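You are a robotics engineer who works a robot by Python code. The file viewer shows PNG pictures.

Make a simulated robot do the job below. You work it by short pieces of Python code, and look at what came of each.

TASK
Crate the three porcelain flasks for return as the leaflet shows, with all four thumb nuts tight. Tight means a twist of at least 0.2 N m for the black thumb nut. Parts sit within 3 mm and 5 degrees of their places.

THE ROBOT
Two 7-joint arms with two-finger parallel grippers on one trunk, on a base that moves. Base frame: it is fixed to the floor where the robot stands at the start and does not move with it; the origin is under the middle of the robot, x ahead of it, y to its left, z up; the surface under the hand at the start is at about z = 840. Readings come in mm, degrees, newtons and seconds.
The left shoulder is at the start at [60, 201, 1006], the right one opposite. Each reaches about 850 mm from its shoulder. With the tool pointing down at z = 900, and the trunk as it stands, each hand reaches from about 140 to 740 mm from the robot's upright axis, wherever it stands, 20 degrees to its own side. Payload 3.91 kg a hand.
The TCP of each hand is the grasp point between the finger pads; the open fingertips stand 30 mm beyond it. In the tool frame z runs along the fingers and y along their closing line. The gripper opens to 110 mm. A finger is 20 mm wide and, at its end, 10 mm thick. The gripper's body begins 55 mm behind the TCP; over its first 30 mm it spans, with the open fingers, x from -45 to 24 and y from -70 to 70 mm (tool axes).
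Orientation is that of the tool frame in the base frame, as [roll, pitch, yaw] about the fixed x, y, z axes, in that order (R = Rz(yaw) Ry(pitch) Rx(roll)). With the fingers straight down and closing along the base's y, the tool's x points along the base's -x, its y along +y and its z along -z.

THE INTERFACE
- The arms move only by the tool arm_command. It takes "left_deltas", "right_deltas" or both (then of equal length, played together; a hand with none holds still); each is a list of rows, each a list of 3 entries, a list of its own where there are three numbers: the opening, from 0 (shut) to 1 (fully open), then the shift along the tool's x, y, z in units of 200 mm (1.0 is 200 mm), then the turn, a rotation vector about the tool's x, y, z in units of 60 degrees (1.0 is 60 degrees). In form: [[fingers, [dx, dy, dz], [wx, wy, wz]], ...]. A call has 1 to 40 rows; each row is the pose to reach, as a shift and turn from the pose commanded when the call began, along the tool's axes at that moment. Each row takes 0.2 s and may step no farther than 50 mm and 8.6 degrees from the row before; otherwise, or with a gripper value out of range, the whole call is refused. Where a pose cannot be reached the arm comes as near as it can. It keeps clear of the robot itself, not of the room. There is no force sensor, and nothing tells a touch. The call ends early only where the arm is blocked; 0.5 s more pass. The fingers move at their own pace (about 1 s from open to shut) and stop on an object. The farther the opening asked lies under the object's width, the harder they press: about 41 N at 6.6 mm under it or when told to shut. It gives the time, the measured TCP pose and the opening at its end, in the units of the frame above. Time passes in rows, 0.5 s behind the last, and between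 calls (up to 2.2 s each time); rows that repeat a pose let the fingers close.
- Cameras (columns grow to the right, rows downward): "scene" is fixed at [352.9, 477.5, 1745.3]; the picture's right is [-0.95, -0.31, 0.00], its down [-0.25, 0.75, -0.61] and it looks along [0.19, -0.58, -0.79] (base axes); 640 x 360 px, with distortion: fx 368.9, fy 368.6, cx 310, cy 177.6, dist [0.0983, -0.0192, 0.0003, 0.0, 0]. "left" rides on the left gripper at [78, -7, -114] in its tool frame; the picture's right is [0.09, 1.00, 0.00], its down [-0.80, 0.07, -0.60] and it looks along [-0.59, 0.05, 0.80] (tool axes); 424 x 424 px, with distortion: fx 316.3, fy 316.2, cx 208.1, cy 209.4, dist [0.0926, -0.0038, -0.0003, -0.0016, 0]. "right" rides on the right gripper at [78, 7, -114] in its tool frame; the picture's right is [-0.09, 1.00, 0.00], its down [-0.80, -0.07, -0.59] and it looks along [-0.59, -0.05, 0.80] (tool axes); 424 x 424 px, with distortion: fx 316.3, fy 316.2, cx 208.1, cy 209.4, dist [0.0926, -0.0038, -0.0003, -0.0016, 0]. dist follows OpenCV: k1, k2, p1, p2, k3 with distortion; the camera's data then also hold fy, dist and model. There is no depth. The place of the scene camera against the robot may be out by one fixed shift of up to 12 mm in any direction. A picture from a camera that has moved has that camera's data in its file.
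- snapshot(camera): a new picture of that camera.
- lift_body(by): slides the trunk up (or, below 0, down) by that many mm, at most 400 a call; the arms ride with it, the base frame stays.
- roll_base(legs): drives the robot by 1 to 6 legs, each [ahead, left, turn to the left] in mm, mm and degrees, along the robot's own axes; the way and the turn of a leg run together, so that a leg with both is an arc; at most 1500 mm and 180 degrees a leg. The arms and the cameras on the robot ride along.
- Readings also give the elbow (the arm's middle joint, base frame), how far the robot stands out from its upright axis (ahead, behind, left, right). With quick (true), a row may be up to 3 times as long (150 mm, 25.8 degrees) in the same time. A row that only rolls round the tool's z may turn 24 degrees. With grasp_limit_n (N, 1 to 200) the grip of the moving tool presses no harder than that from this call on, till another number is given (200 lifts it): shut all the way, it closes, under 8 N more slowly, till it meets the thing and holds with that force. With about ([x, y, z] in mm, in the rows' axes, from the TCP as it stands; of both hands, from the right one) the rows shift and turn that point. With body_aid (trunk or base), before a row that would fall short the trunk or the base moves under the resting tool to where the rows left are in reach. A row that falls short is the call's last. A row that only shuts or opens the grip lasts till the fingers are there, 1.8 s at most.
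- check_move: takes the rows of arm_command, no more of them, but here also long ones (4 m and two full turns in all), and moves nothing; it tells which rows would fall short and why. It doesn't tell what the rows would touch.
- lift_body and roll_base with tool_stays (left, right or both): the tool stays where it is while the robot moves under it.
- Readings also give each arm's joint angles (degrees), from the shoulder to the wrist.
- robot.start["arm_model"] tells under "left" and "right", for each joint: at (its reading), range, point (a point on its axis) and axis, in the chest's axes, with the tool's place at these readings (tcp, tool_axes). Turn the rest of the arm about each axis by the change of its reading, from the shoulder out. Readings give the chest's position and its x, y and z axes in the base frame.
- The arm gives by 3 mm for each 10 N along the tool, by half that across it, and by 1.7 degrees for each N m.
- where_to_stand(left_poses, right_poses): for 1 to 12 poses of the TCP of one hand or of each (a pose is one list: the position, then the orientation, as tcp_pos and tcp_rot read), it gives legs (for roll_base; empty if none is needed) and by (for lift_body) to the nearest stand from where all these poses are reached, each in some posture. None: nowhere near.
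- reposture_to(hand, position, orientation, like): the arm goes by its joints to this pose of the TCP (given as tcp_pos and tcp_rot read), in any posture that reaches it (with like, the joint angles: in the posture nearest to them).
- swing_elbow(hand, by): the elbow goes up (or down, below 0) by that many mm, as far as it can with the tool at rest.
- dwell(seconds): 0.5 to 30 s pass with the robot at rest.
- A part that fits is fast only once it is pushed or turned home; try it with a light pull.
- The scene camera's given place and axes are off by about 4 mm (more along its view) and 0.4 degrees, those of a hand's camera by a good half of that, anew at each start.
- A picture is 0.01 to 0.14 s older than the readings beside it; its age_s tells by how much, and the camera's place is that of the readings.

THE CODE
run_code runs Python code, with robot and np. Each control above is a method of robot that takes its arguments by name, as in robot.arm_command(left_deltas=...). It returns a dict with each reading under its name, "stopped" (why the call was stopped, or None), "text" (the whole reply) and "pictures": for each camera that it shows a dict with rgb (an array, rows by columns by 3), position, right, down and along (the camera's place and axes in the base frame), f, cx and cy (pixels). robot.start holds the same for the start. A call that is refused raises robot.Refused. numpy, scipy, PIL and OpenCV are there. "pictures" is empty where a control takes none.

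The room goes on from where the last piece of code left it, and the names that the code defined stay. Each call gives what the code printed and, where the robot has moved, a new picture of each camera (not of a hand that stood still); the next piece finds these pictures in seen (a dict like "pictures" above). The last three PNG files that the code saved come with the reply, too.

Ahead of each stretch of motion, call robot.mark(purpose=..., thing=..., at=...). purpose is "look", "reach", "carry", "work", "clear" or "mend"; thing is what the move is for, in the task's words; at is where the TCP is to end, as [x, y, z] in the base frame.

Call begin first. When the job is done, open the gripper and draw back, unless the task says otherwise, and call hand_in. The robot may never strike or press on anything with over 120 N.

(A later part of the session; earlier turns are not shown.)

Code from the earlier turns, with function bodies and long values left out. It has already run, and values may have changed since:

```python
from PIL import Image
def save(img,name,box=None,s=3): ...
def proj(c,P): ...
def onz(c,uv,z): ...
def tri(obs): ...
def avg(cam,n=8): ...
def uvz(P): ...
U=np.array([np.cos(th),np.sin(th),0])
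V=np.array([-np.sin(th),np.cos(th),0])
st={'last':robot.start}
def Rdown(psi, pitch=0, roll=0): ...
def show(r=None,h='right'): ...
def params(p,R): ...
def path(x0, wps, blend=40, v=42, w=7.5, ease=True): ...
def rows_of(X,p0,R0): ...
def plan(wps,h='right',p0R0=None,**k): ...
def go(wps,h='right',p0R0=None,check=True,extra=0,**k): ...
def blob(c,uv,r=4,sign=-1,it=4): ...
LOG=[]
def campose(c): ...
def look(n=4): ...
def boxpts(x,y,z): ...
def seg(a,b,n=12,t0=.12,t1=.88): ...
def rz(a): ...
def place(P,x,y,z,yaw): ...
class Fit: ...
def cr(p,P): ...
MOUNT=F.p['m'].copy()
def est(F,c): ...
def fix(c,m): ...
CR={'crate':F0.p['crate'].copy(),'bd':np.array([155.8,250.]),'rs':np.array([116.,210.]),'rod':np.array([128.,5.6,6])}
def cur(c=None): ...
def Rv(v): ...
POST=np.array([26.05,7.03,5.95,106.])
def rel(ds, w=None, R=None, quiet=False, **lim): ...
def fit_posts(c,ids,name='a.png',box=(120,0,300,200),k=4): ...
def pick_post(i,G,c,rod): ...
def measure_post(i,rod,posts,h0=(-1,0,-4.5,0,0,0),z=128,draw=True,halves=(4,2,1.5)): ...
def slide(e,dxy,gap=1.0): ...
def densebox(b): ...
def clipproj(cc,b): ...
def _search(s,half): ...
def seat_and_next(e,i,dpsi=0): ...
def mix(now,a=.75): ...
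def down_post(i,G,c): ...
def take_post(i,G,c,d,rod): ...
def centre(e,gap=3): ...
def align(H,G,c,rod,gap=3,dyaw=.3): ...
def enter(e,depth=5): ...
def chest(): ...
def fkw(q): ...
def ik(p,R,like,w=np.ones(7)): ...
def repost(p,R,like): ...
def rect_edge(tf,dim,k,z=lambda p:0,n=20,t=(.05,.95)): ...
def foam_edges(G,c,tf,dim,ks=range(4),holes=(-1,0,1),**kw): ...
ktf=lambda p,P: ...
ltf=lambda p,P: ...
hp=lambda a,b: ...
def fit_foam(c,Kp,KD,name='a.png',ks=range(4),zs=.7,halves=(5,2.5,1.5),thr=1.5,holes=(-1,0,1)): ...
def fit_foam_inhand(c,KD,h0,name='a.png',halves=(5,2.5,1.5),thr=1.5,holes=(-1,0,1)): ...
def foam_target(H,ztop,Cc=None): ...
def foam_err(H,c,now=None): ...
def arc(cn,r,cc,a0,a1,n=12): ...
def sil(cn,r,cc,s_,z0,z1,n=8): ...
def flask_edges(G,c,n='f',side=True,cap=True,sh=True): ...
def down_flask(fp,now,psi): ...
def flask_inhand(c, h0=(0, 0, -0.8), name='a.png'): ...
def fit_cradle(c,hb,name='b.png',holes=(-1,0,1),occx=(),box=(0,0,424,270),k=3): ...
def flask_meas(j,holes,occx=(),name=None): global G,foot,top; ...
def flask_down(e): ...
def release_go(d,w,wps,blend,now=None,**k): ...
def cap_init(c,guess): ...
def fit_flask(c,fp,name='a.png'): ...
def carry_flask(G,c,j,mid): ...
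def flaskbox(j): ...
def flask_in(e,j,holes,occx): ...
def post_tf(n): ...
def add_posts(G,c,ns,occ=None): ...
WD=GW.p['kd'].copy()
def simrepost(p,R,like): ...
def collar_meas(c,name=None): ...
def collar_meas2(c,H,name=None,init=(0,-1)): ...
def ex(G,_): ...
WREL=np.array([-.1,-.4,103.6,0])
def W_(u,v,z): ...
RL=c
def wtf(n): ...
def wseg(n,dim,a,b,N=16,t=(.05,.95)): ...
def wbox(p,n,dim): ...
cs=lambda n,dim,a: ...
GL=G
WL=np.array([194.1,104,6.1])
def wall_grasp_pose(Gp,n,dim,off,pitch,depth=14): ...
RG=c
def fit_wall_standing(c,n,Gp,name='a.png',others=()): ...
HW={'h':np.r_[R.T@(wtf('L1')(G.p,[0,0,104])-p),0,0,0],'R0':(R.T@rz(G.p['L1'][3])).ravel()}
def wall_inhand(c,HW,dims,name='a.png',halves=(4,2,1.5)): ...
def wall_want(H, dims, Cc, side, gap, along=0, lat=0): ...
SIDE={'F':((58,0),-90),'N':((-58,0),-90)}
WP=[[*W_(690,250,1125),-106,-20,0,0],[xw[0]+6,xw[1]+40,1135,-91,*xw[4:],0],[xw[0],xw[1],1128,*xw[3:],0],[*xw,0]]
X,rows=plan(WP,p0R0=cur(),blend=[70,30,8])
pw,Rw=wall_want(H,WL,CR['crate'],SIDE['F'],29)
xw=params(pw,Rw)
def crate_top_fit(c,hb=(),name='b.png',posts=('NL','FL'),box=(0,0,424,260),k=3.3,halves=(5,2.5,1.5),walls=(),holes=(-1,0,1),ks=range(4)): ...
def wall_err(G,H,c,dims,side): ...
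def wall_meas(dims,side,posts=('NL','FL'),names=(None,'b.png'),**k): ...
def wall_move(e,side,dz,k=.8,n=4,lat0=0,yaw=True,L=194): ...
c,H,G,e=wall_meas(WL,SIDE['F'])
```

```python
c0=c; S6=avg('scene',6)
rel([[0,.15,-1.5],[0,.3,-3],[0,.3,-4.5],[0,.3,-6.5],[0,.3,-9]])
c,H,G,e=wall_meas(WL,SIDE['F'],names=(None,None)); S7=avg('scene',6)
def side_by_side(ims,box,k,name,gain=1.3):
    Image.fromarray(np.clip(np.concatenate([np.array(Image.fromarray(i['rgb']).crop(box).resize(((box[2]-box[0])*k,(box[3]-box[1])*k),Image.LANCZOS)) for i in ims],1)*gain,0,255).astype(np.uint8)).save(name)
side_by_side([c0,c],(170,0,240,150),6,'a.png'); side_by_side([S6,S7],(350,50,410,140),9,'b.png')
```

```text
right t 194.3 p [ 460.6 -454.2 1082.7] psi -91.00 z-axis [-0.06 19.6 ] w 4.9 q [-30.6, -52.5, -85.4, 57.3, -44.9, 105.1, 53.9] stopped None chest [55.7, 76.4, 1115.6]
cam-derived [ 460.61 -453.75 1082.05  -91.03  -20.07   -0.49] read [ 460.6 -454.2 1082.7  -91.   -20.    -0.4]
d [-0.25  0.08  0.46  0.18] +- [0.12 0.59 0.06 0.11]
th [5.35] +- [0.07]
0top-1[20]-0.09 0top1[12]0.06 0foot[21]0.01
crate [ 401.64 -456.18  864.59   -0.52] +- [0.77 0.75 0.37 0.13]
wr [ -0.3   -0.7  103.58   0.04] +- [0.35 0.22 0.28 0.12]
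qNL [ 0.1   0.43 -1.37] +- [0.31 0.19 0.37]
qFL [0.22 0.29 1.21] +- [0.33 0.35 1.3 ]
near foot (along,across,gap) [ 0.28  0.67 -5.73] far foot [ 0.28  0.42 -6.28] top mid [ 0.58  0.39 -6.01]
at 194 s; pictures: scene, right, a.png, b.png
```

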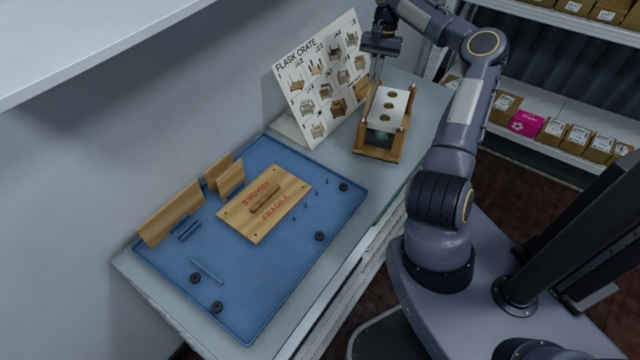

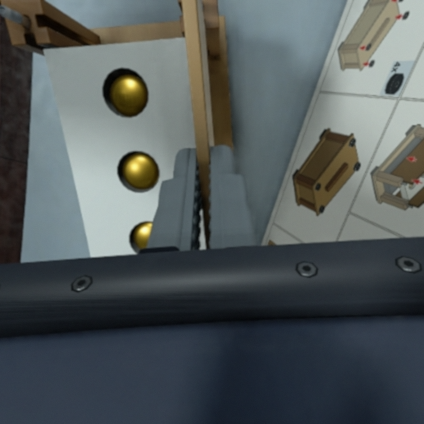

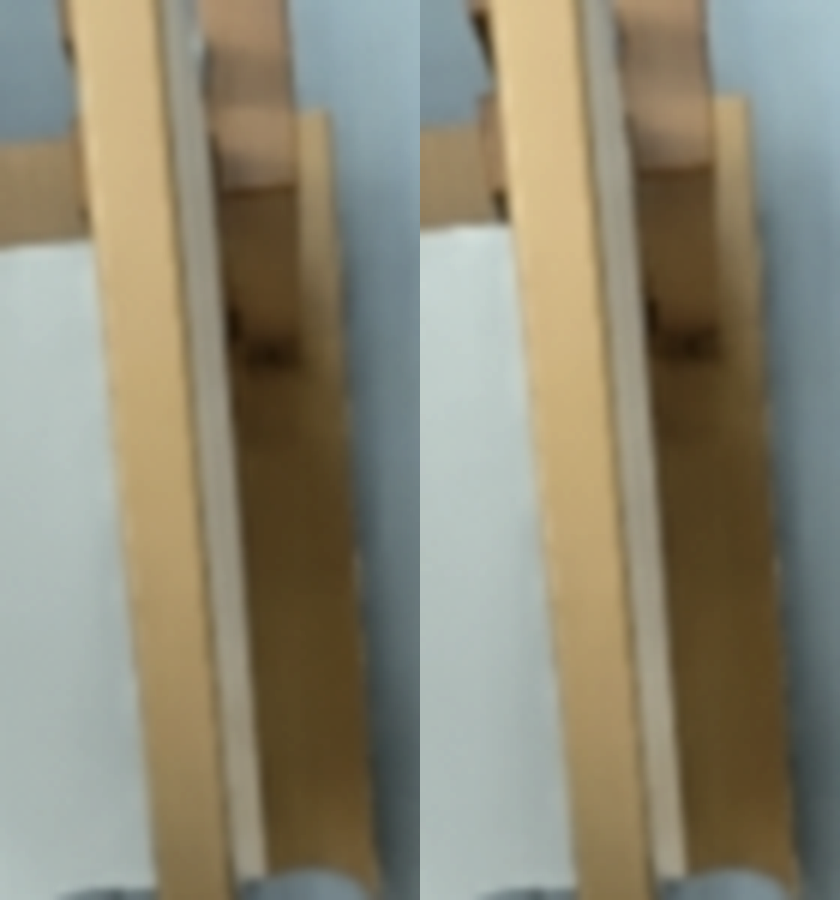

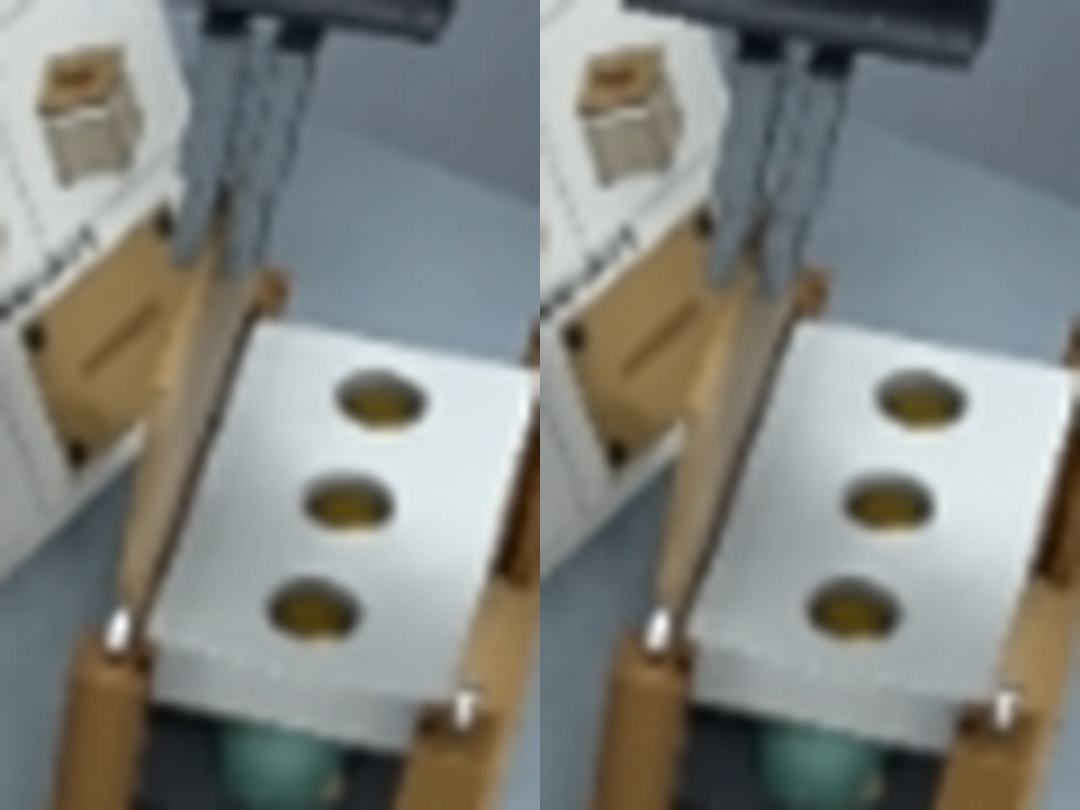

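```python
def wall_slide(e,side,to=-86.5,k=.7):
    Rw=rz(CR['crate'][3]+side[1]); m=e.mean(0); d=-Rw@np.array([m[0],m[1],0])*k; D_=m[2]-to
    rel([[d[0]*min(1,f*5),d[1]*min(1,f*5),-D_*f] for f in (.06,.17,.3,.45,.6,.74,.87,.96,1)])
wall_slide(e,SIDE['F'])
c,H,G,e=wall_meas(WL,SIDE['F'],posts=(),ks=(0,3))
```

```text
right t 196.6 p [ 461.  -453.9 1000.9] psi -90.90 z-axis [-0.09 19.6 ] w 4.9 q [-31.4, -58.7, -89.7, 63.6, -48.4, 95.8, 54.4] stopped None chest [55.7, 76.4, 1115.6]
cam-derived [ 459.14 -453.42 1001.45  -90.93  -20.04   -0.41] read [ 461.  -453.9 1000.9  -90.9  -20.    -0.4]
d [-0.44  0.17  0.42  0.  ] +- [0.11 0.59 0.06 0.11]
th [5.4] +- [0.07]
0top-1[19]-0.10 0top1[17]0.09 0foot[20]0.01
crate [ 400.77 -456.92  864.67   -0.36] +- [0.81 0.81 0.36 0.18]
wr [ -0.15  -0.37 103.53   0.02] +- [0.48 0.48 0.29 0.14]
near foot (along,across,gap) [ -0.8    0.71 -86.69] far foot [ -0.8   -0.43 -87.16] top mid [ -0.55  -0.12 -86.93]
at 197 s; pictures: scene, right, b.png
```

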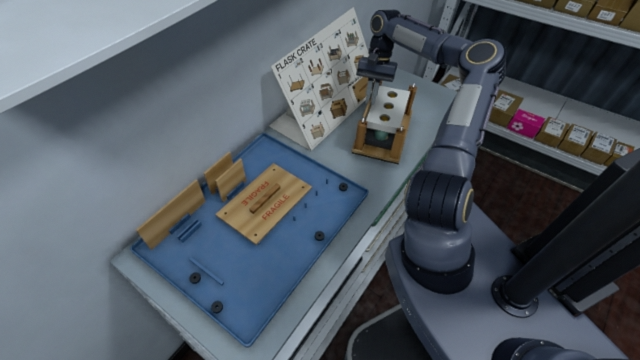

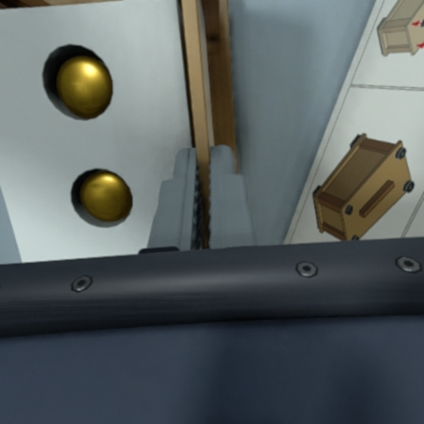

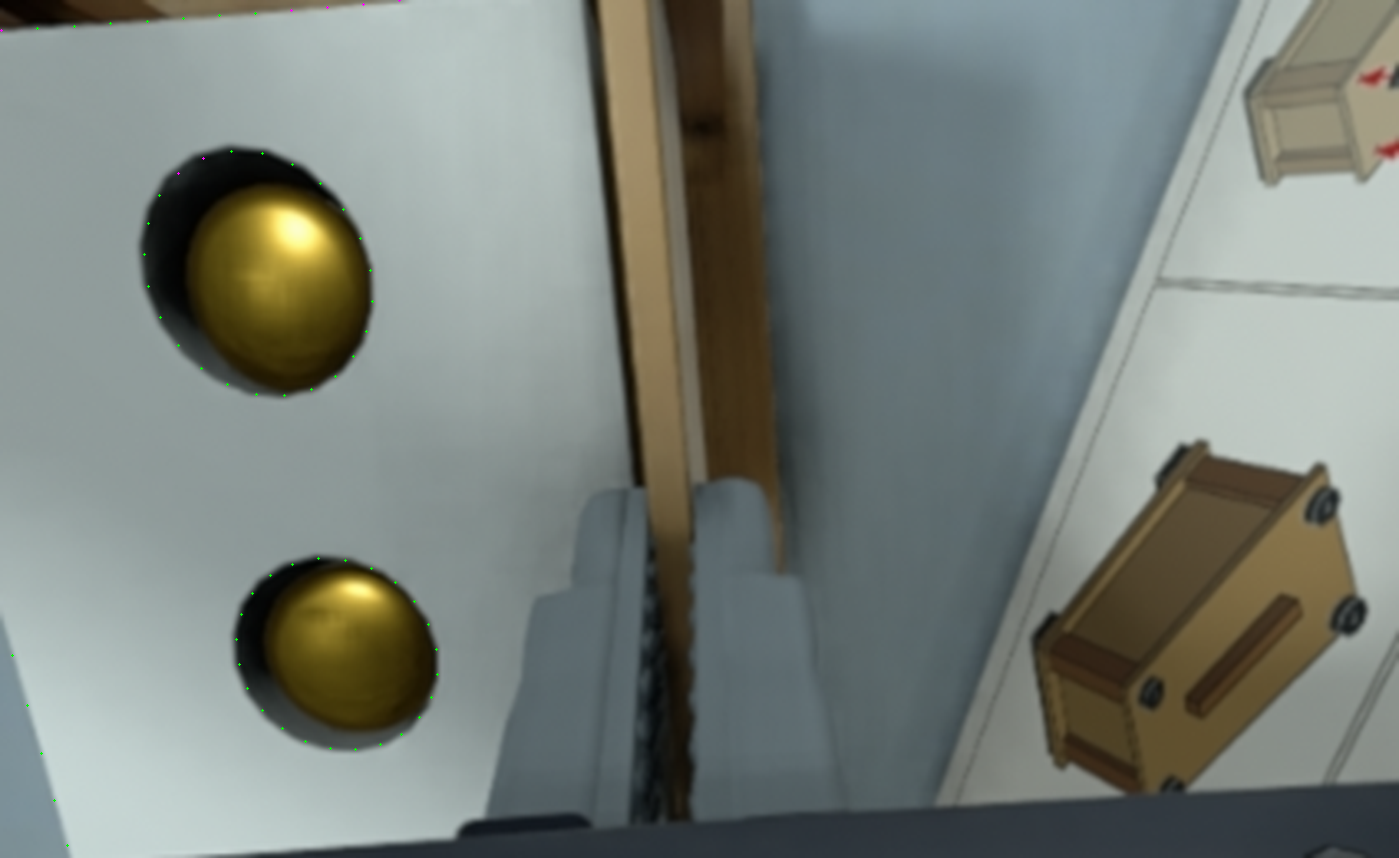

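```python
robot.mark(purpose='clear',thing='first long wall',at=[455,-430,1085])
x=params(*cur())
release_go([0,0,0],28,[[0,0,1030],[x[0]-3,x[1]+25,1085,*x[3:],30]],[10],v=30)
c=look(8); S8=avg('scene',6)
def wall_top_fit(c,G,side,dims,name='b.png',occ=None):
    pos,yaw=side; n='w%d%d'%pos; G.par(n,[0,106,0],[.7,3,.3])
    for s_ in (-1,1): G.edge(c,(lambda s_:lambda p,cc:cr(p,place(place(seg([-dims[0]/2,s_*dims[2]/2,0],[dims[0]/2,s_*dims[2]/2,0],30),0,p[n][0],p[n][1],p[n][2]),*pos,0,yaw)))(s_),tag=n,occ=occ)
    G.solve((3,2,1.5)); G.report([n]); G.draw(c,name,k=3)
G=crate_top_fit(c,name=None,ks=(0,3)); wall_top_fit(c,G,SIDE['F'],WL)
save(S8['rgb'],'a.png',(340,70,430,170),9)
```

```text
right t 199.3 p [ 457.2 -428.4 1085.9] psi -90.90 z-axis [-0.09 19.69] w 29.2 q [-25.9, -51.2, -82.8, 65.4, -42.4, 102.2, 57.5] stopped None chest [55.6, 76.5, 1115.5]
cam-derived [ 455.76 -428.36 1085.73  -90.85  -20.07   -0.37] read [ 457.2 -428.4 1085.9  -90.9  -20.1   -0.4]
crate [ 400.52 -456.85  864.66   -0.36] +- [0.76 0.74 0.37 0.14]
wr [ -0.13  -0.78 103.5   -0.01] +- [0.28 0.19 0.28 0.12]
qNL [ 0.29  0.03 -0.39] +- [0.24 0.14 0.37]
qFL [0.61 0.56 0.7 ] +- [0.17 0.3  0.35]
w580 [ -0.34 107.68  -0.19] +- [0.27 2.9  0.18]
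at 199 s; pictures: scene, right, b.png, a.png
```

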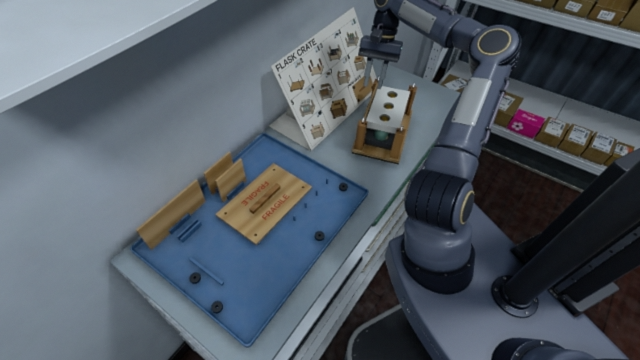

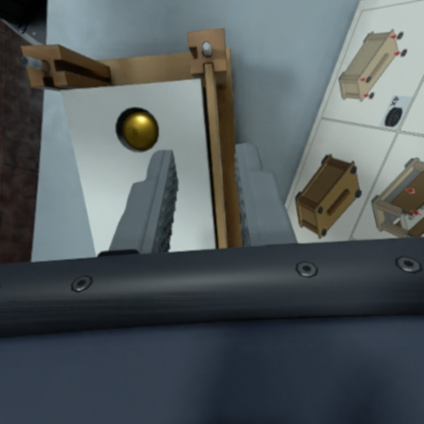

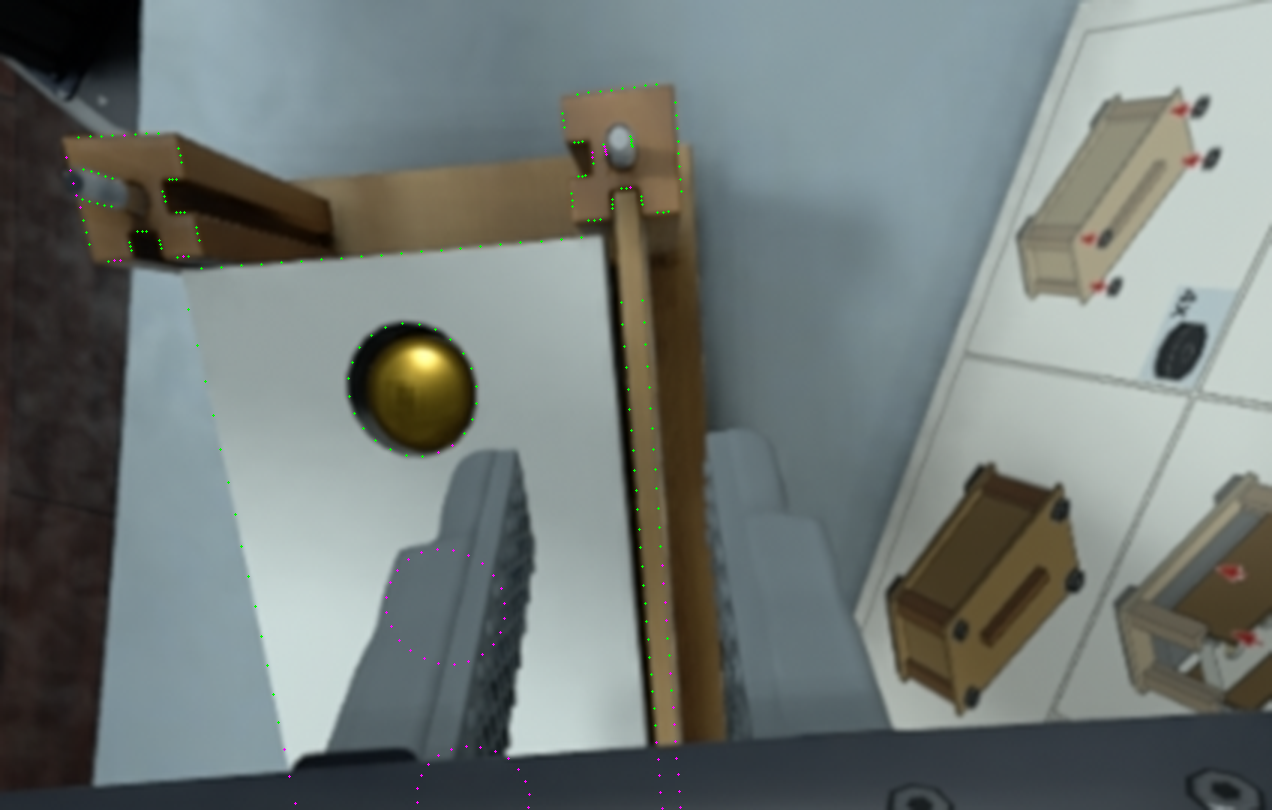

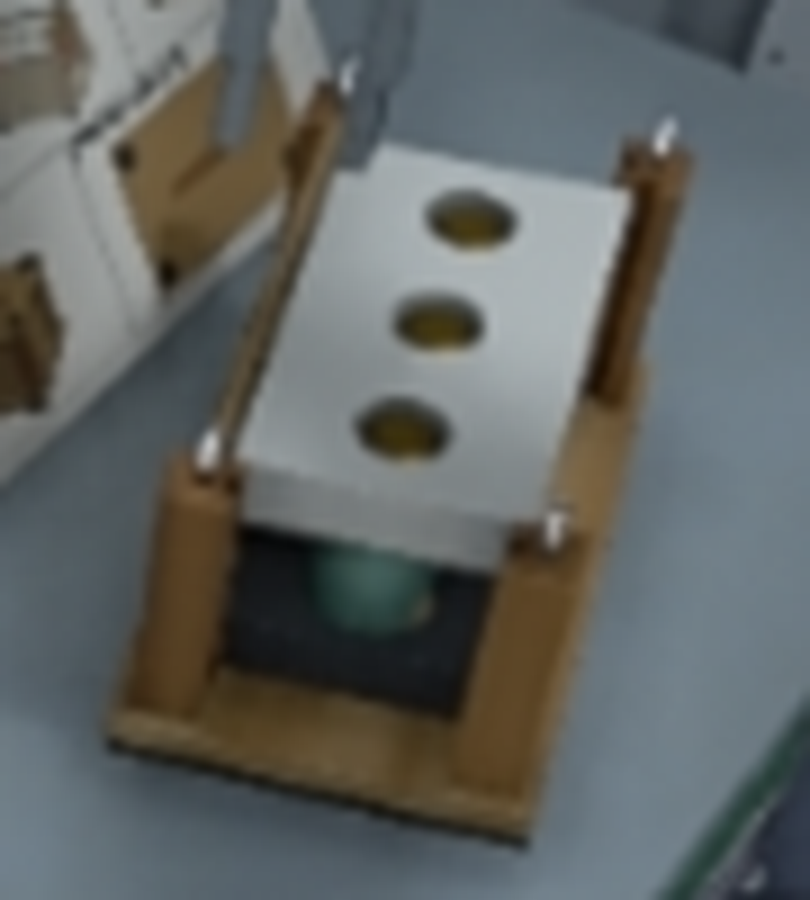

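```python
CR['crate']=np.array([401.0,-456.6,864.7,-0.42]); WREL=np.array([-.2,-.7,103.55,0])
def wall_grasp_pose2(Gp,n,dim,off,pitch,lean,depth=14):
    Rw=rz(Gp[n][3]); Rl=Rw@Rv([lean,0,0]); tip=np.r_[Gp[n][:2],842.5]+Rl@np.array([-off,0,104-depth]); R=Rl@Rdown(0,pitch); return tip-30*R[:,2],R
pg,Rg=wall_grasp_pose2(GL.p,'L2','wl',13,-20,2.5); xg=params(pg,Rg); print(xg,uvz(pg))
pre=pg+[0,0,70]-8*U
WP=[[*W_(620,-20,1085),-100,-20,0,30],[*W_(740,290,1070),xg[3],-20,1,30],[*pre,*xg[3:],30]]
X,rows=plan(WP,p0R0=cur(),blend=[60,50]); X2=path(X[-1],[[*xg,28],[*(pg+[0,0,60]),*xg[3:],0],[*W_(700,290,1110),*xg[3:],0]],blend=2)
print(len(rows),robot.check_move(right_deltas=rows_of(np.r_[X,X2],*cur()))['text'])
```

```text
[ 872.23   81.37  960.58 -107.19  -19.98    2.66] [[800.1  356.72 960.58]]
18 every row is in reach
at 199 s; pictures: scene
```

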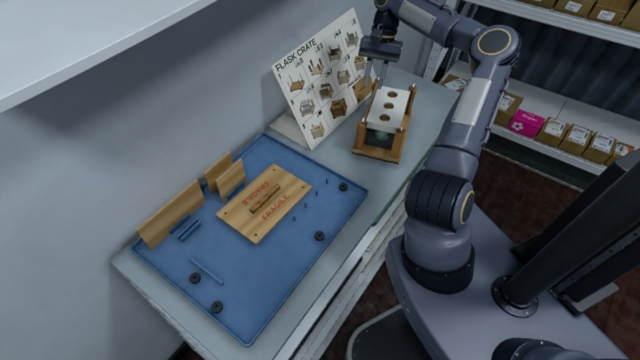

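```python
robot.mark(purpose='reach',thing='second long wall',at=[float(a) for a in pg])
go(WP,p0R0=cur(),blend=[60,50],extra=1)
c=look(8)
def fit_wall_standing(c,n,Gp,dims,name='a.png',anchor=True,sig=(.7,.4,.3,.15,.5),halves=(5,2,1.5),foot=False):
    G=Fit(); G.view(c,1,.07); G.par('wl',dims,[0,.5,.1]); G.par(n,np.r_[Gp[n][:2],842.5,Gp[n][3:]],sig)
    if anchor:
        G.par('nut4',GL.p['nut4'],.25); u=proj(fix(c,MOUNT),GL.p['nut4'])[0]
        if 10<u[0]<414 and 10<u[1]<240: G.point(c,lambda p:p['nut4'],blob(c,u,7),.3)
        else: print('no anchor')
    for s_ in (-1,1): G.edge(c,wseg(n,'wl',[-1,s_,1],[1,s_,1],40),tag=n)
    G.edge(c,wseg(n,'wl',[-1,-1,1],[-1,1,1],4,(.3,.7)),tag='end')
    G.solve(halves); G.report(edges=True); G.draw(c,name,(0,0,330,260),3); return G
G=fit_wall_standing(c,'L2',GL.p,WL); print('room wall',uvz(onz(G.cam(0),[(300,100)],839.5)))
```

```text
right t 204.2 p [ 866.7   82.5 1031.5] psi -107.50 z-axis [ 8.02 17.8 ] w 29.9 q [-124.0, -55.4, -119.4, 42.8, -51.9, 76.3, 130.7] stopped None chest [57.7, 77.1, 1115.1]
cam-derived [ 863.77   84.12 1029.08 -107.43  -19.79    2.15] read [ 866.7   82.5 1031.5 -107.5  -19.8    2.3]
e0 [ 0.28  0.73  0.8  -0.02  0.    0.02] +- [0.56 0.56 0.81 0.07 0.07 0.06]
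wl [194.1  104.08   5.43] +- [0.   0.5  0.09]
L2 [ 876.25   77.16  842.53 -107.94    0.  ] +- [0.6  0.4  0.3  0.11 0.35]
nut4 [751.06 207.91 855.92] +- [0.24 0.24 0.25]
0L2[31]-0.48 0L2[32]0.39
room wall [[884.59 396.04 839.5 ]]
at 204 s; pictures: scene, right, a.png
```

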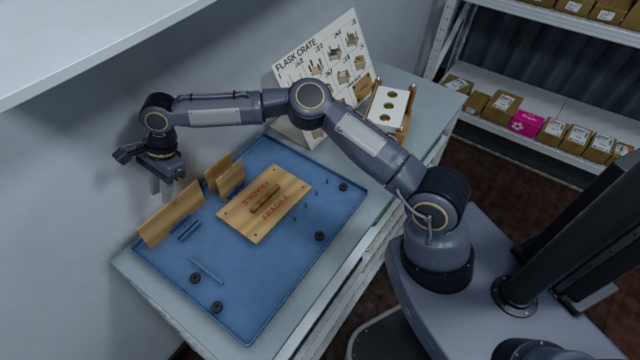

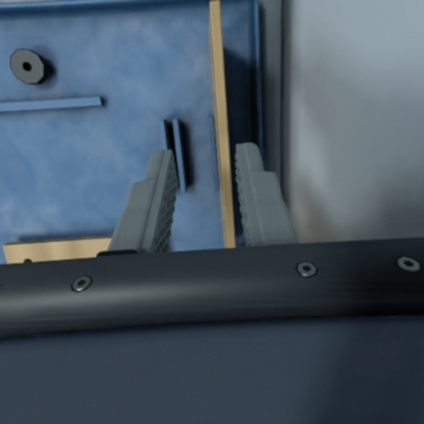

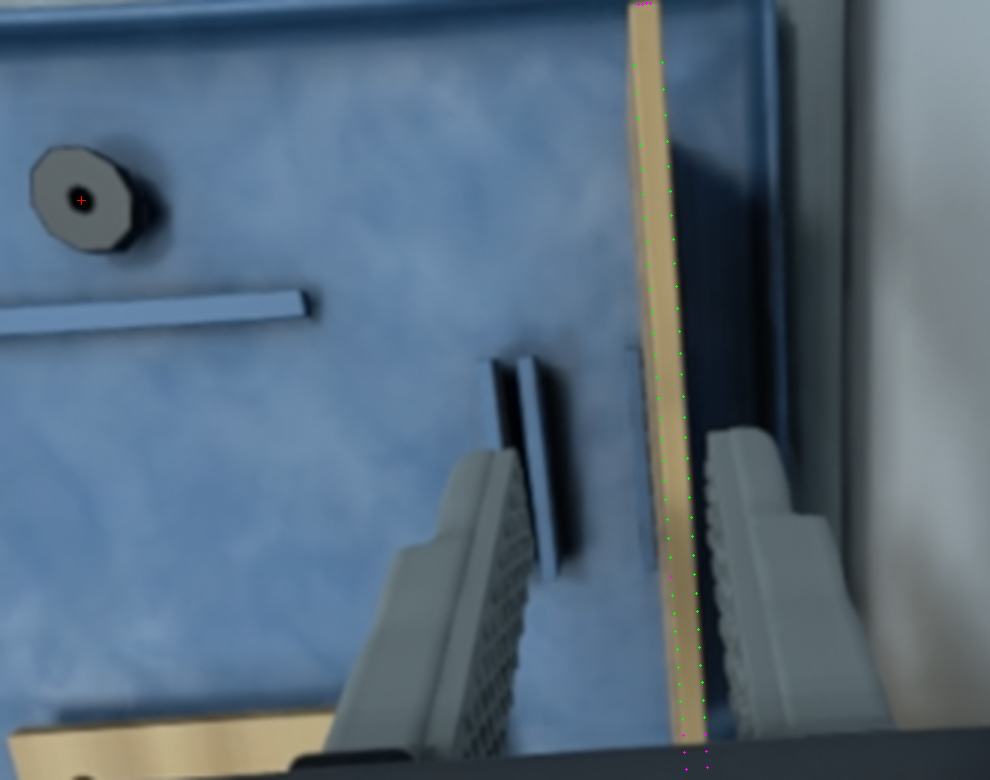

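```python
WL[2]=5.7; Gs=G
pg,Rg=wall_grasp_pose2(G.p,'L2','wl',13,-20,1.8); xg=params(pg,Rg)
go([[*(pg+[0,0,35]-2*U),*xg[3:],28],[*xg,26]],p0R0=mix(est(G,c),.7),v=22,blend=10)
c=look(8); G=fit_wall_standing(c,'L2',Gs.p,WL); p,R=est(G,c); tc=R.T@(wtf('L2')(G.p,[0,0,104])-p); print('top centre in tool',tc,params(p,R),uvz(p))
```

```text
right t 205.5 p [874.3  80.1 959.8] psi -107.20 z-axis [ 7.47 18.39] w 27.2 q [-122.8, -61.9, -120.5, 42.4, -53.6, 70.8, 128.4] stopped None chest [57.8, 77.2, 1115.1]
cam-derived [ 872.25   80.34  958.91 -107.17  -20.12    1.74] read [ 874.3   80.1  959.8 -107.2  -20.2    1.7]
no anchor
e0 [-0.47 -0.04  0.27 -0.   -0.01  0.01] +- [0.76 1.   0.97 0.07 0.07 0.07]
wl [194.1  104.07   5.77] +- [0.   0.5  0.07]
L2 [ 876.47   77.14  842.52 -107.9    -0.21] +- [0.63 0.4  0.3  0.09 0.4 ]
nut4 [751.05 207.85 855.91] +- [0.25 0.25 0.25]
0L2[23]-0.10 0L2[23]0.23
top centre in tool [-5.88  5.53 10.93] [ 871.78   80.49  958.64 -107.18  -20.12    1.73] [[799.95 355.75 958.64]]
at 205 s; pictures: scene, right, a.png
```

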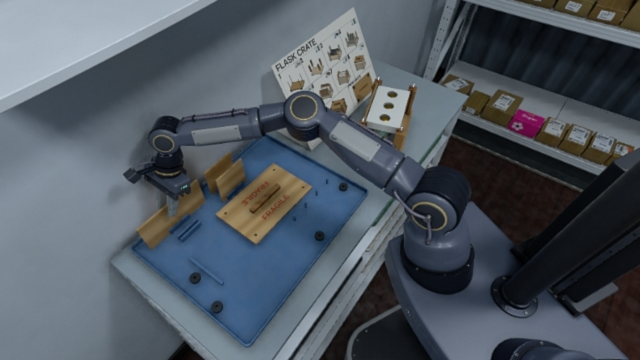

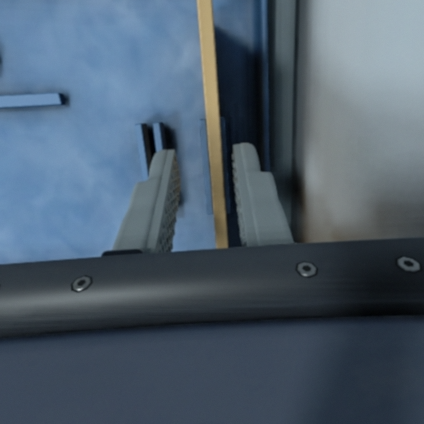

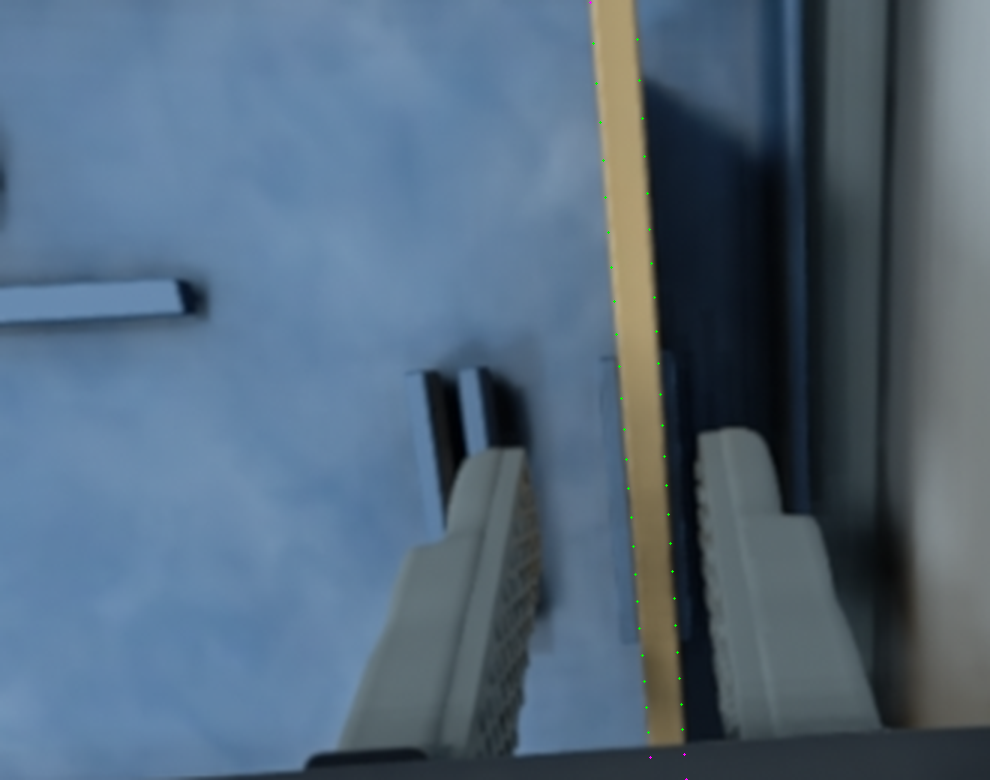

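```python
cprev=LOG[-2]
P=tri([(fix(RL,MOUNT),(60+436/4.5-.5,404/4.5-.5)),(fix(RG,MOUNT),(429/3.5-.5,321/3.5-.5)),(fix(cprev,MOUNT),(301/3-.5,290/3-.5)),(fix(c,MOUNT),(177/3-.5,279/3-.5))]); print(P)
G=Fit(); G.par('rl',[*P[0],-17.9,6],[2,2,2,1,1]); G.par('nut4',GL.p['nut4'],.2); G.par('wl',WL,[0,.5,.1]); G.par('L2',Gs.p['L2'],[.6,.4,.3,.15,.5])
rt=lambda p,Q:place(Q,*p['rl'][:4])
for v in (RL,RG,cprev,c):
    G.view(v,.8,.06)
    G.edge(v,lambda p,cc:rt(p,seg([0,0,0],[-110,0,0],30,.02,.98)),tag='ra'); G.edge(v,lambda p,cc:rt(p,seg([0,-p['rl'][4],0],[-110,-p['rl'][4],0],30,.02,.98)),tag='rb'); G.edge(v,lambda p,cc:rt(p,seg([0,0,0],[0,-p['rl'][4],0],3,.3,.7)),tag='re')
    if v is not c: G.point(v,lambda p:p['nut4'],blob(v,proj(fix(v,MOUNT),GL.p['nut4'])[0],7),.3)
    if v is c or v is cprev:
        for s_ in (-1,1): G.edge(v,wseg('L2','wl',[-1,s_,1],[1,s_,1],40),tag='L2')
G.solve((3,2,1.5)); G.report(['rl','L2','e3'],True)
p,R=est(G,c); tc=R.T@(wtf('L2')(G.p,[0,0,104])-p); print('top centre in tool',tc)
```

```text
(array([793.77, 166.39, 845.78]), [array([ 0.1, -0.6]), array([-1.8,  0.1]), array([1.4, 1.3]), array([-0.1, -1. ])])
rl [793.61 166.17 846.97 -17.91   7.06] +- [0.41 0.33 1.5  0.1  0.08]
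L2 [ 876.43   77.14  842.56 -107.9    -0.23] +- [0.52 0.4  0.3  0.07 0.3 ]
e3 [-0.56 -0.71  0.29  0.01  0.    0.01] +- [0.35 0.38 0.58 0.06 0.06 0.05]
0ra[30]0.05 0rb[30]-0.07 0re[3]0.03 1ra[23]-0.07 1rb[24]0.08 1re[3]0.03 2ra[24]0.03 2rb[24]-0.10 2re[3]-0.04 2L2[31]-0.18 2L2[32]0.16 3ra[10]-0.04 3rb[11]0.06 3re[3]-0.04 3L2[22]-0.05 3L2[22]0.09
top centre in tool [-6.44  5.54 10.45]
at 205 s; pictures: none, as the robot has not moved
```

```python
pit=params(p,R)[4]
HW={'h':np.r_[tc,0,0,0],'R0':Rdown(0,pit).T.ravel()}; print(HW['R0'].reshape(3,3),(R.T@rz(G.p['L2'][3])))
robot.mark(purpose='carry',thing='second long wall',at=[343,-454,1000])
d=R@np.array([0,2.2,0]); up=-.031*U
rel([[*d[:2],0]]*3+[[*(d+up*z)[:2],z] for z in (4,14,30)]+[[*(d+up*55-3*U)[:2],55],[*(d+up*80-12*U)[:2],80],[*(d+up*100-25*U)[:2],100],[*(d+up*110-35*U)[:2],110]],w=[18]+[0]*9,R=R)
c=look(8); H=wall_inhand(c,HW,WL,halves=(3,2,1.5))
pw,Rw=wall_want(H,WL,CR['crate'],SIDE['N'],29); xw=params(pw,Rw); print(xw)
WP=[[*W_(680,230,1125),-106,-20,0,0],[xw[0]+8,xw[1]+40,1135,-91,*xw[4:],0],[*xw,0]]
X,rows=plan(WP,p0R0=cur(),blend=[70,30]); X2=path(X[-1],[[xw[0],xw[1],1000,*xw[3:],0]]); print(len(rows),robot.check_move(right_deltas=rows_of(np.r_[X,X2],*cur()))['text'])
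```

```text
[[-0.94  0.    0.34]
 [ 0.    1.    0.  ]
 [-0.34  0.   -0.94]] [[-0.94 -0.01  0.34]
 [-0.    1.    0.03]
 [-0.34  0.03 -0.94]]
right t 208.3 p [ 839.2   91.6 1070.5] psi -107.30 z-axis [ 7.5  18.38] w 5.1 q [-121.9, -50.1, -116.8, 49.6, -50.4, 77.8, 135.1] stopped None chest [57.6, 77.1, 1115.1]
cam-derived [ 838.27   92.34 1068.87 -107.27  -20.03    1.6 ] read [ 839.2   91.6 1070.5 -107.3  -20.2    1.7]
d [-0.17 -0.16  0.35  0.21] +- [0.11 0.59 0.07 0.11]
th [5.57] +- [0.07]
0top-1[19]0.12 0top1[17]-0.11 0foot[21]-0.03
[ 343.27 -453.72 1115.89  -90.76  -20.13   -0.37]
20 every row is in reach
at 208 s; pictures: scene, right, a.png
```

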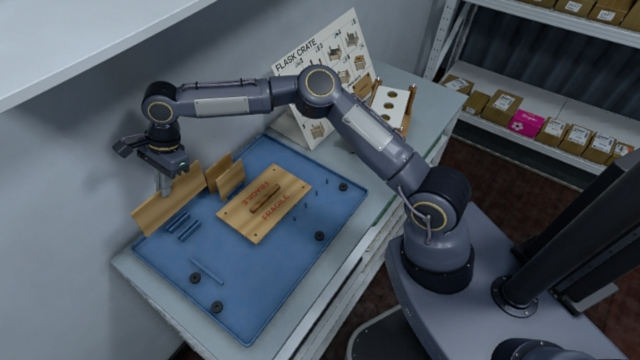

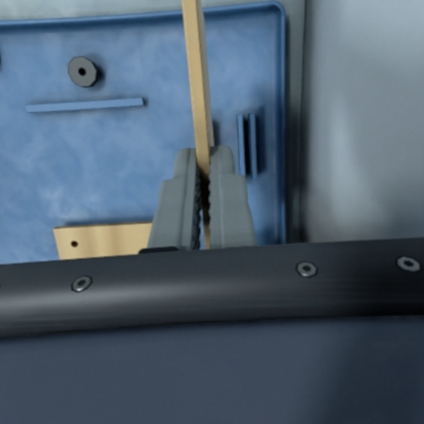

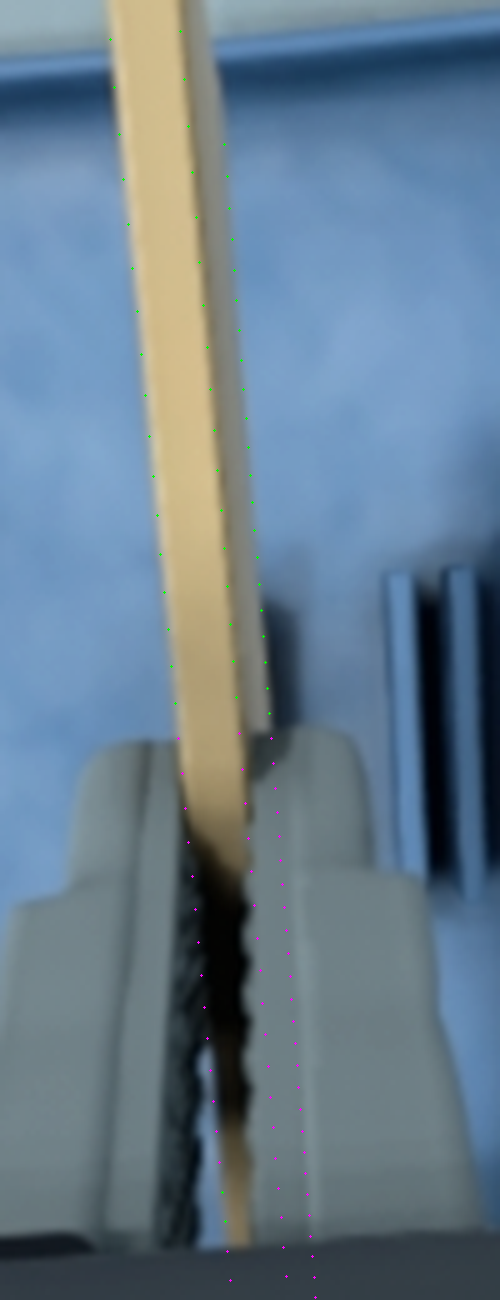

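```python
p,_=cur()
go([[*(p[:2]-22*U[:2]-12*V[:2]),1112,-107,-20,.8,0]]+WP,p0R0=cur(),blend=[25,70,30],extra=1)
c,H,G,e=wall_meas(WL,SIDE['N'],names=(None,None))
assert e[:,2].min()>15 and np.abs(e[:,:2]).max()<8
if np.abs(e[:,:2]).max()<3:
    wall_move(e,SIDE['N'],-(e[:,2].min()-4),k=.6)
    c,H,G,e=wall_meas(WL,SIDE['N'])
```

```text
right t 213.3 p [ 344.7 -453.3 1115.3] psi -90.90 z-axis [ 0.2  19.41] w 5.1 q [-9.9, -51.8, -79.8, 65.9, -41.6, 106.7, 44.7] stopped None chest [55.3, 76.1, 1116.5]
cam-derived [ 343.47 -452.67 1115.09  -90.97  -19.76   -0.12] read [ 344.7 -453.3 1115.3  -90.9  -19.8   -0.1]
d [ 0.07 -0.02  1.21  0.37] +- [0.13 0.59 0.08 0.13]
th [5.69] +- [0.09]
0top-1[20]-0.03 0top1[17]0.80 0foot[18]-0.03
crate [ 400.61 -455.81  864.64   -0.63] +- [0.78 0.77 0.37 0.14]
wr [ -0.73  -0.61 103.44   0.07] +- [0.35 0.33 0.28 0.13]
qNL [ 0.33 -0.    0.18] +- [0.35 0.36 0.69]
qFL [ 0.37 -0.   -4.04] +- [0.36 0.35 0.55]
near foot (along,across,gap) [ 0.93  2.83 28.04] far foot [ 0.93  3.08 29.31] top mid [ 0.25  0.98 28.65]
at 213 s; pictures: scene, right
```

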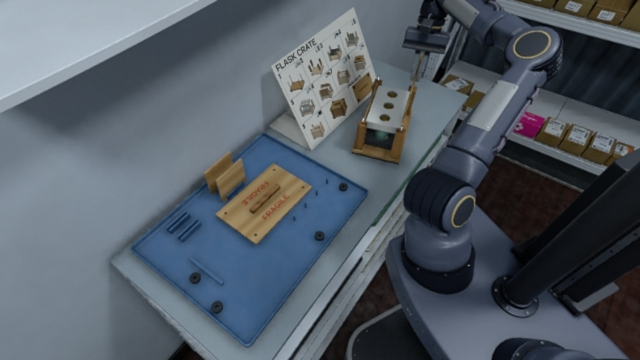

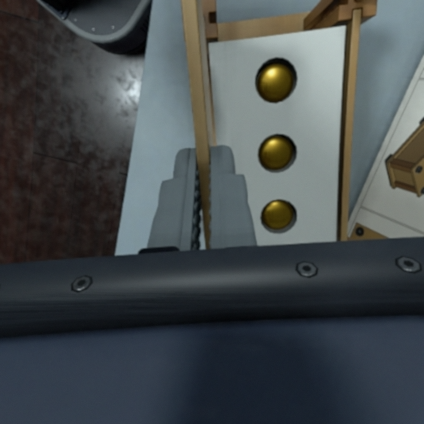

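```python
cH=LOG[-2]; side_by_side([cH,c],(170,0,240,160),7,'a.png',1.4)
Hc=wall_inhand(cH,HW,WL,halves=(3,2,1.5),name=None); hb=[Hc.tf(boxpts((-97,97),(-3,3),(0,-104)))]
G=crate_top_fit(c,hb,'b.png',box=(160,0,400,260),k=4.5); e,top=wall_err(G,Hc,c,WL,SIDE['N'])
```

```text
d [-0.17 -0.16  0.35  0.21] +- [0.11 0.59 0.07 0.11]
th [5.57] +- [0.07]
0top-1[19]0.12 0top1[17]-0.11 0foot[21]-0.03
crate [ 400.59 -455.81  864.64   -0.62] +- [0.78 0.77 0.37 0.14]
wr [ -0.71  -0.61 103.43   0.07] +- [0.35 0.33 0.28 0.13]
qNL [0.26 0.01 0.24] +- [0.35 0.36 0.73]
qFL [ 0.4  -0.01 -4.04] +- [0.36 0.35 0.55]
near foot (along,across,gap) [ 0.92  1.36 27.87] far foot [ 0.92  1.02 29.14] top mid [ 0.24  0.76 28.5 ]
at 213 s; pictures: a.png, b.png
```

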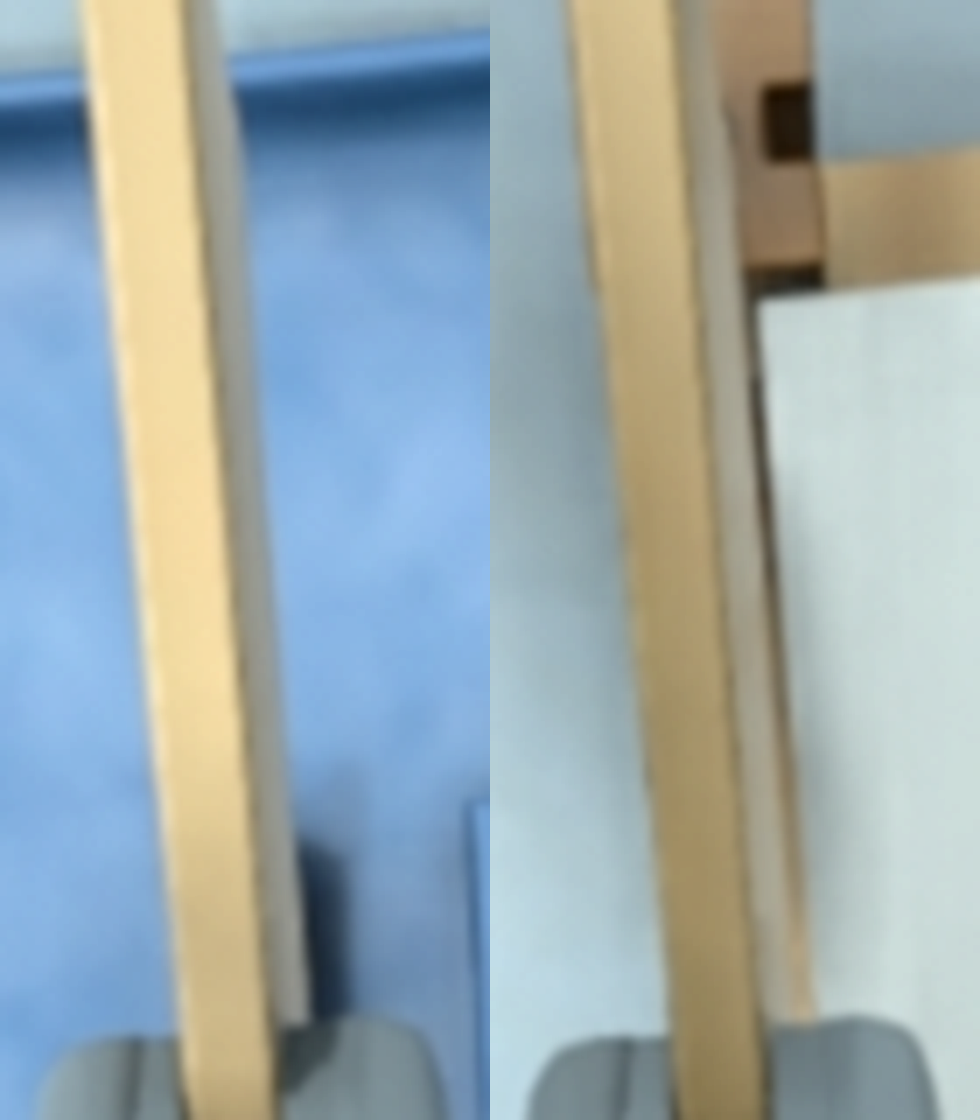

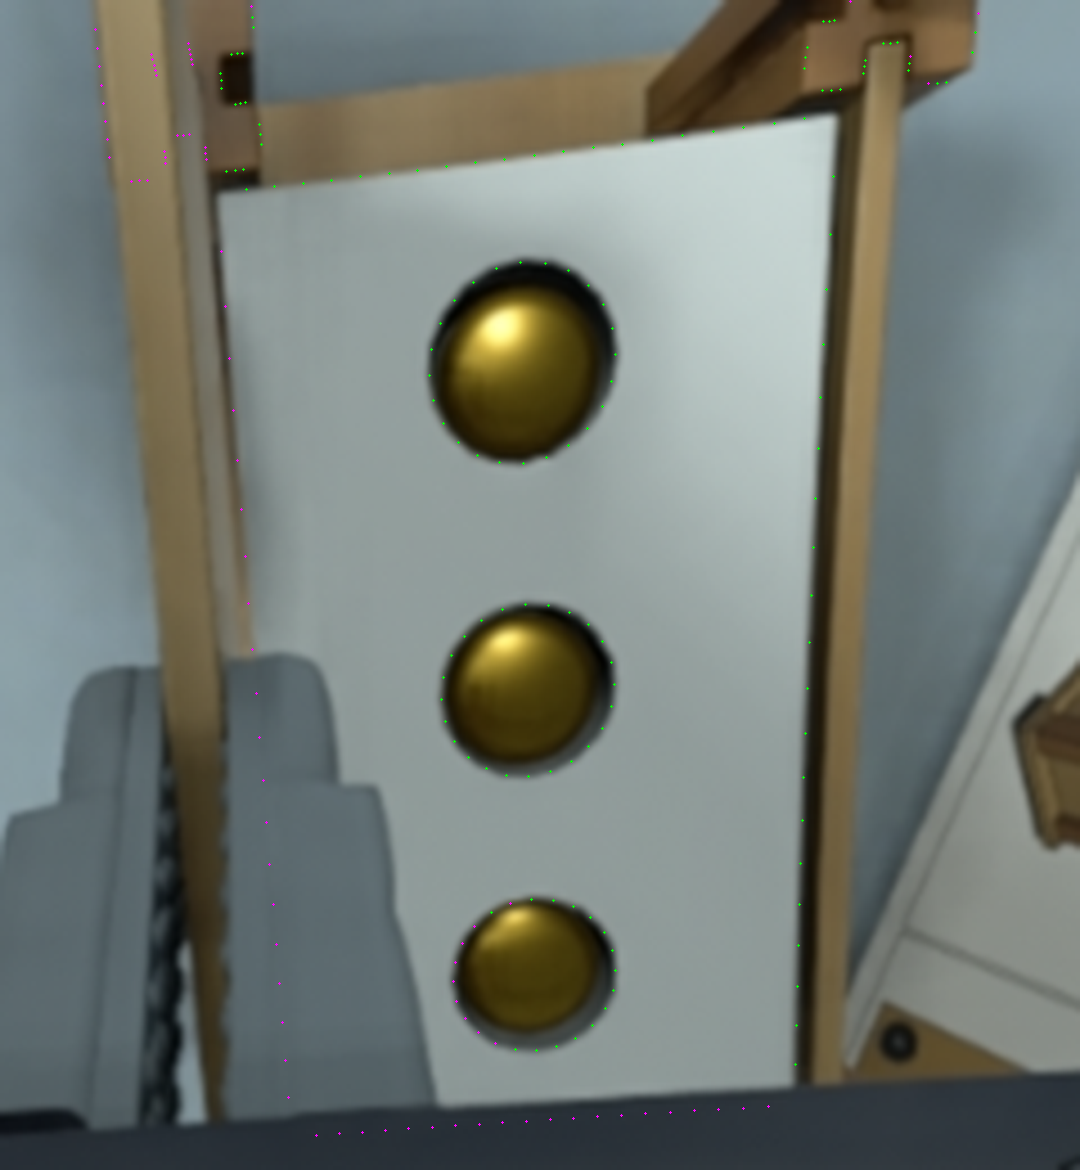

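```python
def wall_meas2(Hc,dims,side,posts=('NL','FL'),name='b.png',**k):
    c=look(8); hb=[Hc.tf(boxpts((-dims[0]/2,dims[0]/2),(-3,3),(0,-dims[1])))]
    G=crate_top_fit(c,hb,name,posts,**k); e,top=wall_err(G,Hc,c,dims,side); return c,G,e
def wall_step(G,c,Hc,dims,side,gap,k=.7,lat=0,along=0):
    pw,Rw=wall_want(Hc,dims,G.p['crate'],side,gap,along,lat); p,R=est(G,c); x0=np.r_[params(p,R),0]; x1=np.r_[params(pw,Rw),0]; X=[]
    for f in (.25,.6,.88,1):
        x=x0+(x1-x0)*min(1,2.5*f)*k; x[2]=x0[2]+(x1[2]-x0[2])*f; X.append(x)
    st['last']=robot.arm_command(right_deltas=rows_of(X,p,R)); st['cmd']=X[-1]; show()
wall_step(G,c,Hc,WL,SIDE['N'],4,.65)
c,G,e=wall_meas2(Hc,WL,SIDE['N'],posts=('NL',),box=(160,0,424,260),k=3.5)
```

```text
right t 214.3 p [ 345.1 -452.9 1091.8] psi -91.00 z-axis [ 0.05 19.88] w 5.1 q [-10.5, -53.6, -81.4, 68.1, -42.5, 104.2, 45.0] stopped None chest [55.3, 76.1, 1116.5]
cam-derived [ 344.19 -452.19 1091.12  -90.94  -20.39   -0.19] read [ 345.1 -452.9 1091.8  -91.   -20.3   -0.3]
crate [ 401.08 -455.38  864.64   -0.53] +- [0.79 0.79 0.37 0.15]
wr [ -0.47  -0.61 103.52   0.03] +- [0.39 0.39 0.28 0.13]
qNL [0.41 0.06 0.55] +- [0.41 0.4  0.94]
near foot (along,across,gap) [-0.37  1.38  4.94] far foot [-0.37  0.92  4.07] top mid [0.09 0.83 4.5 ]
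at 214 s; pictures: scene, right, b.png
```

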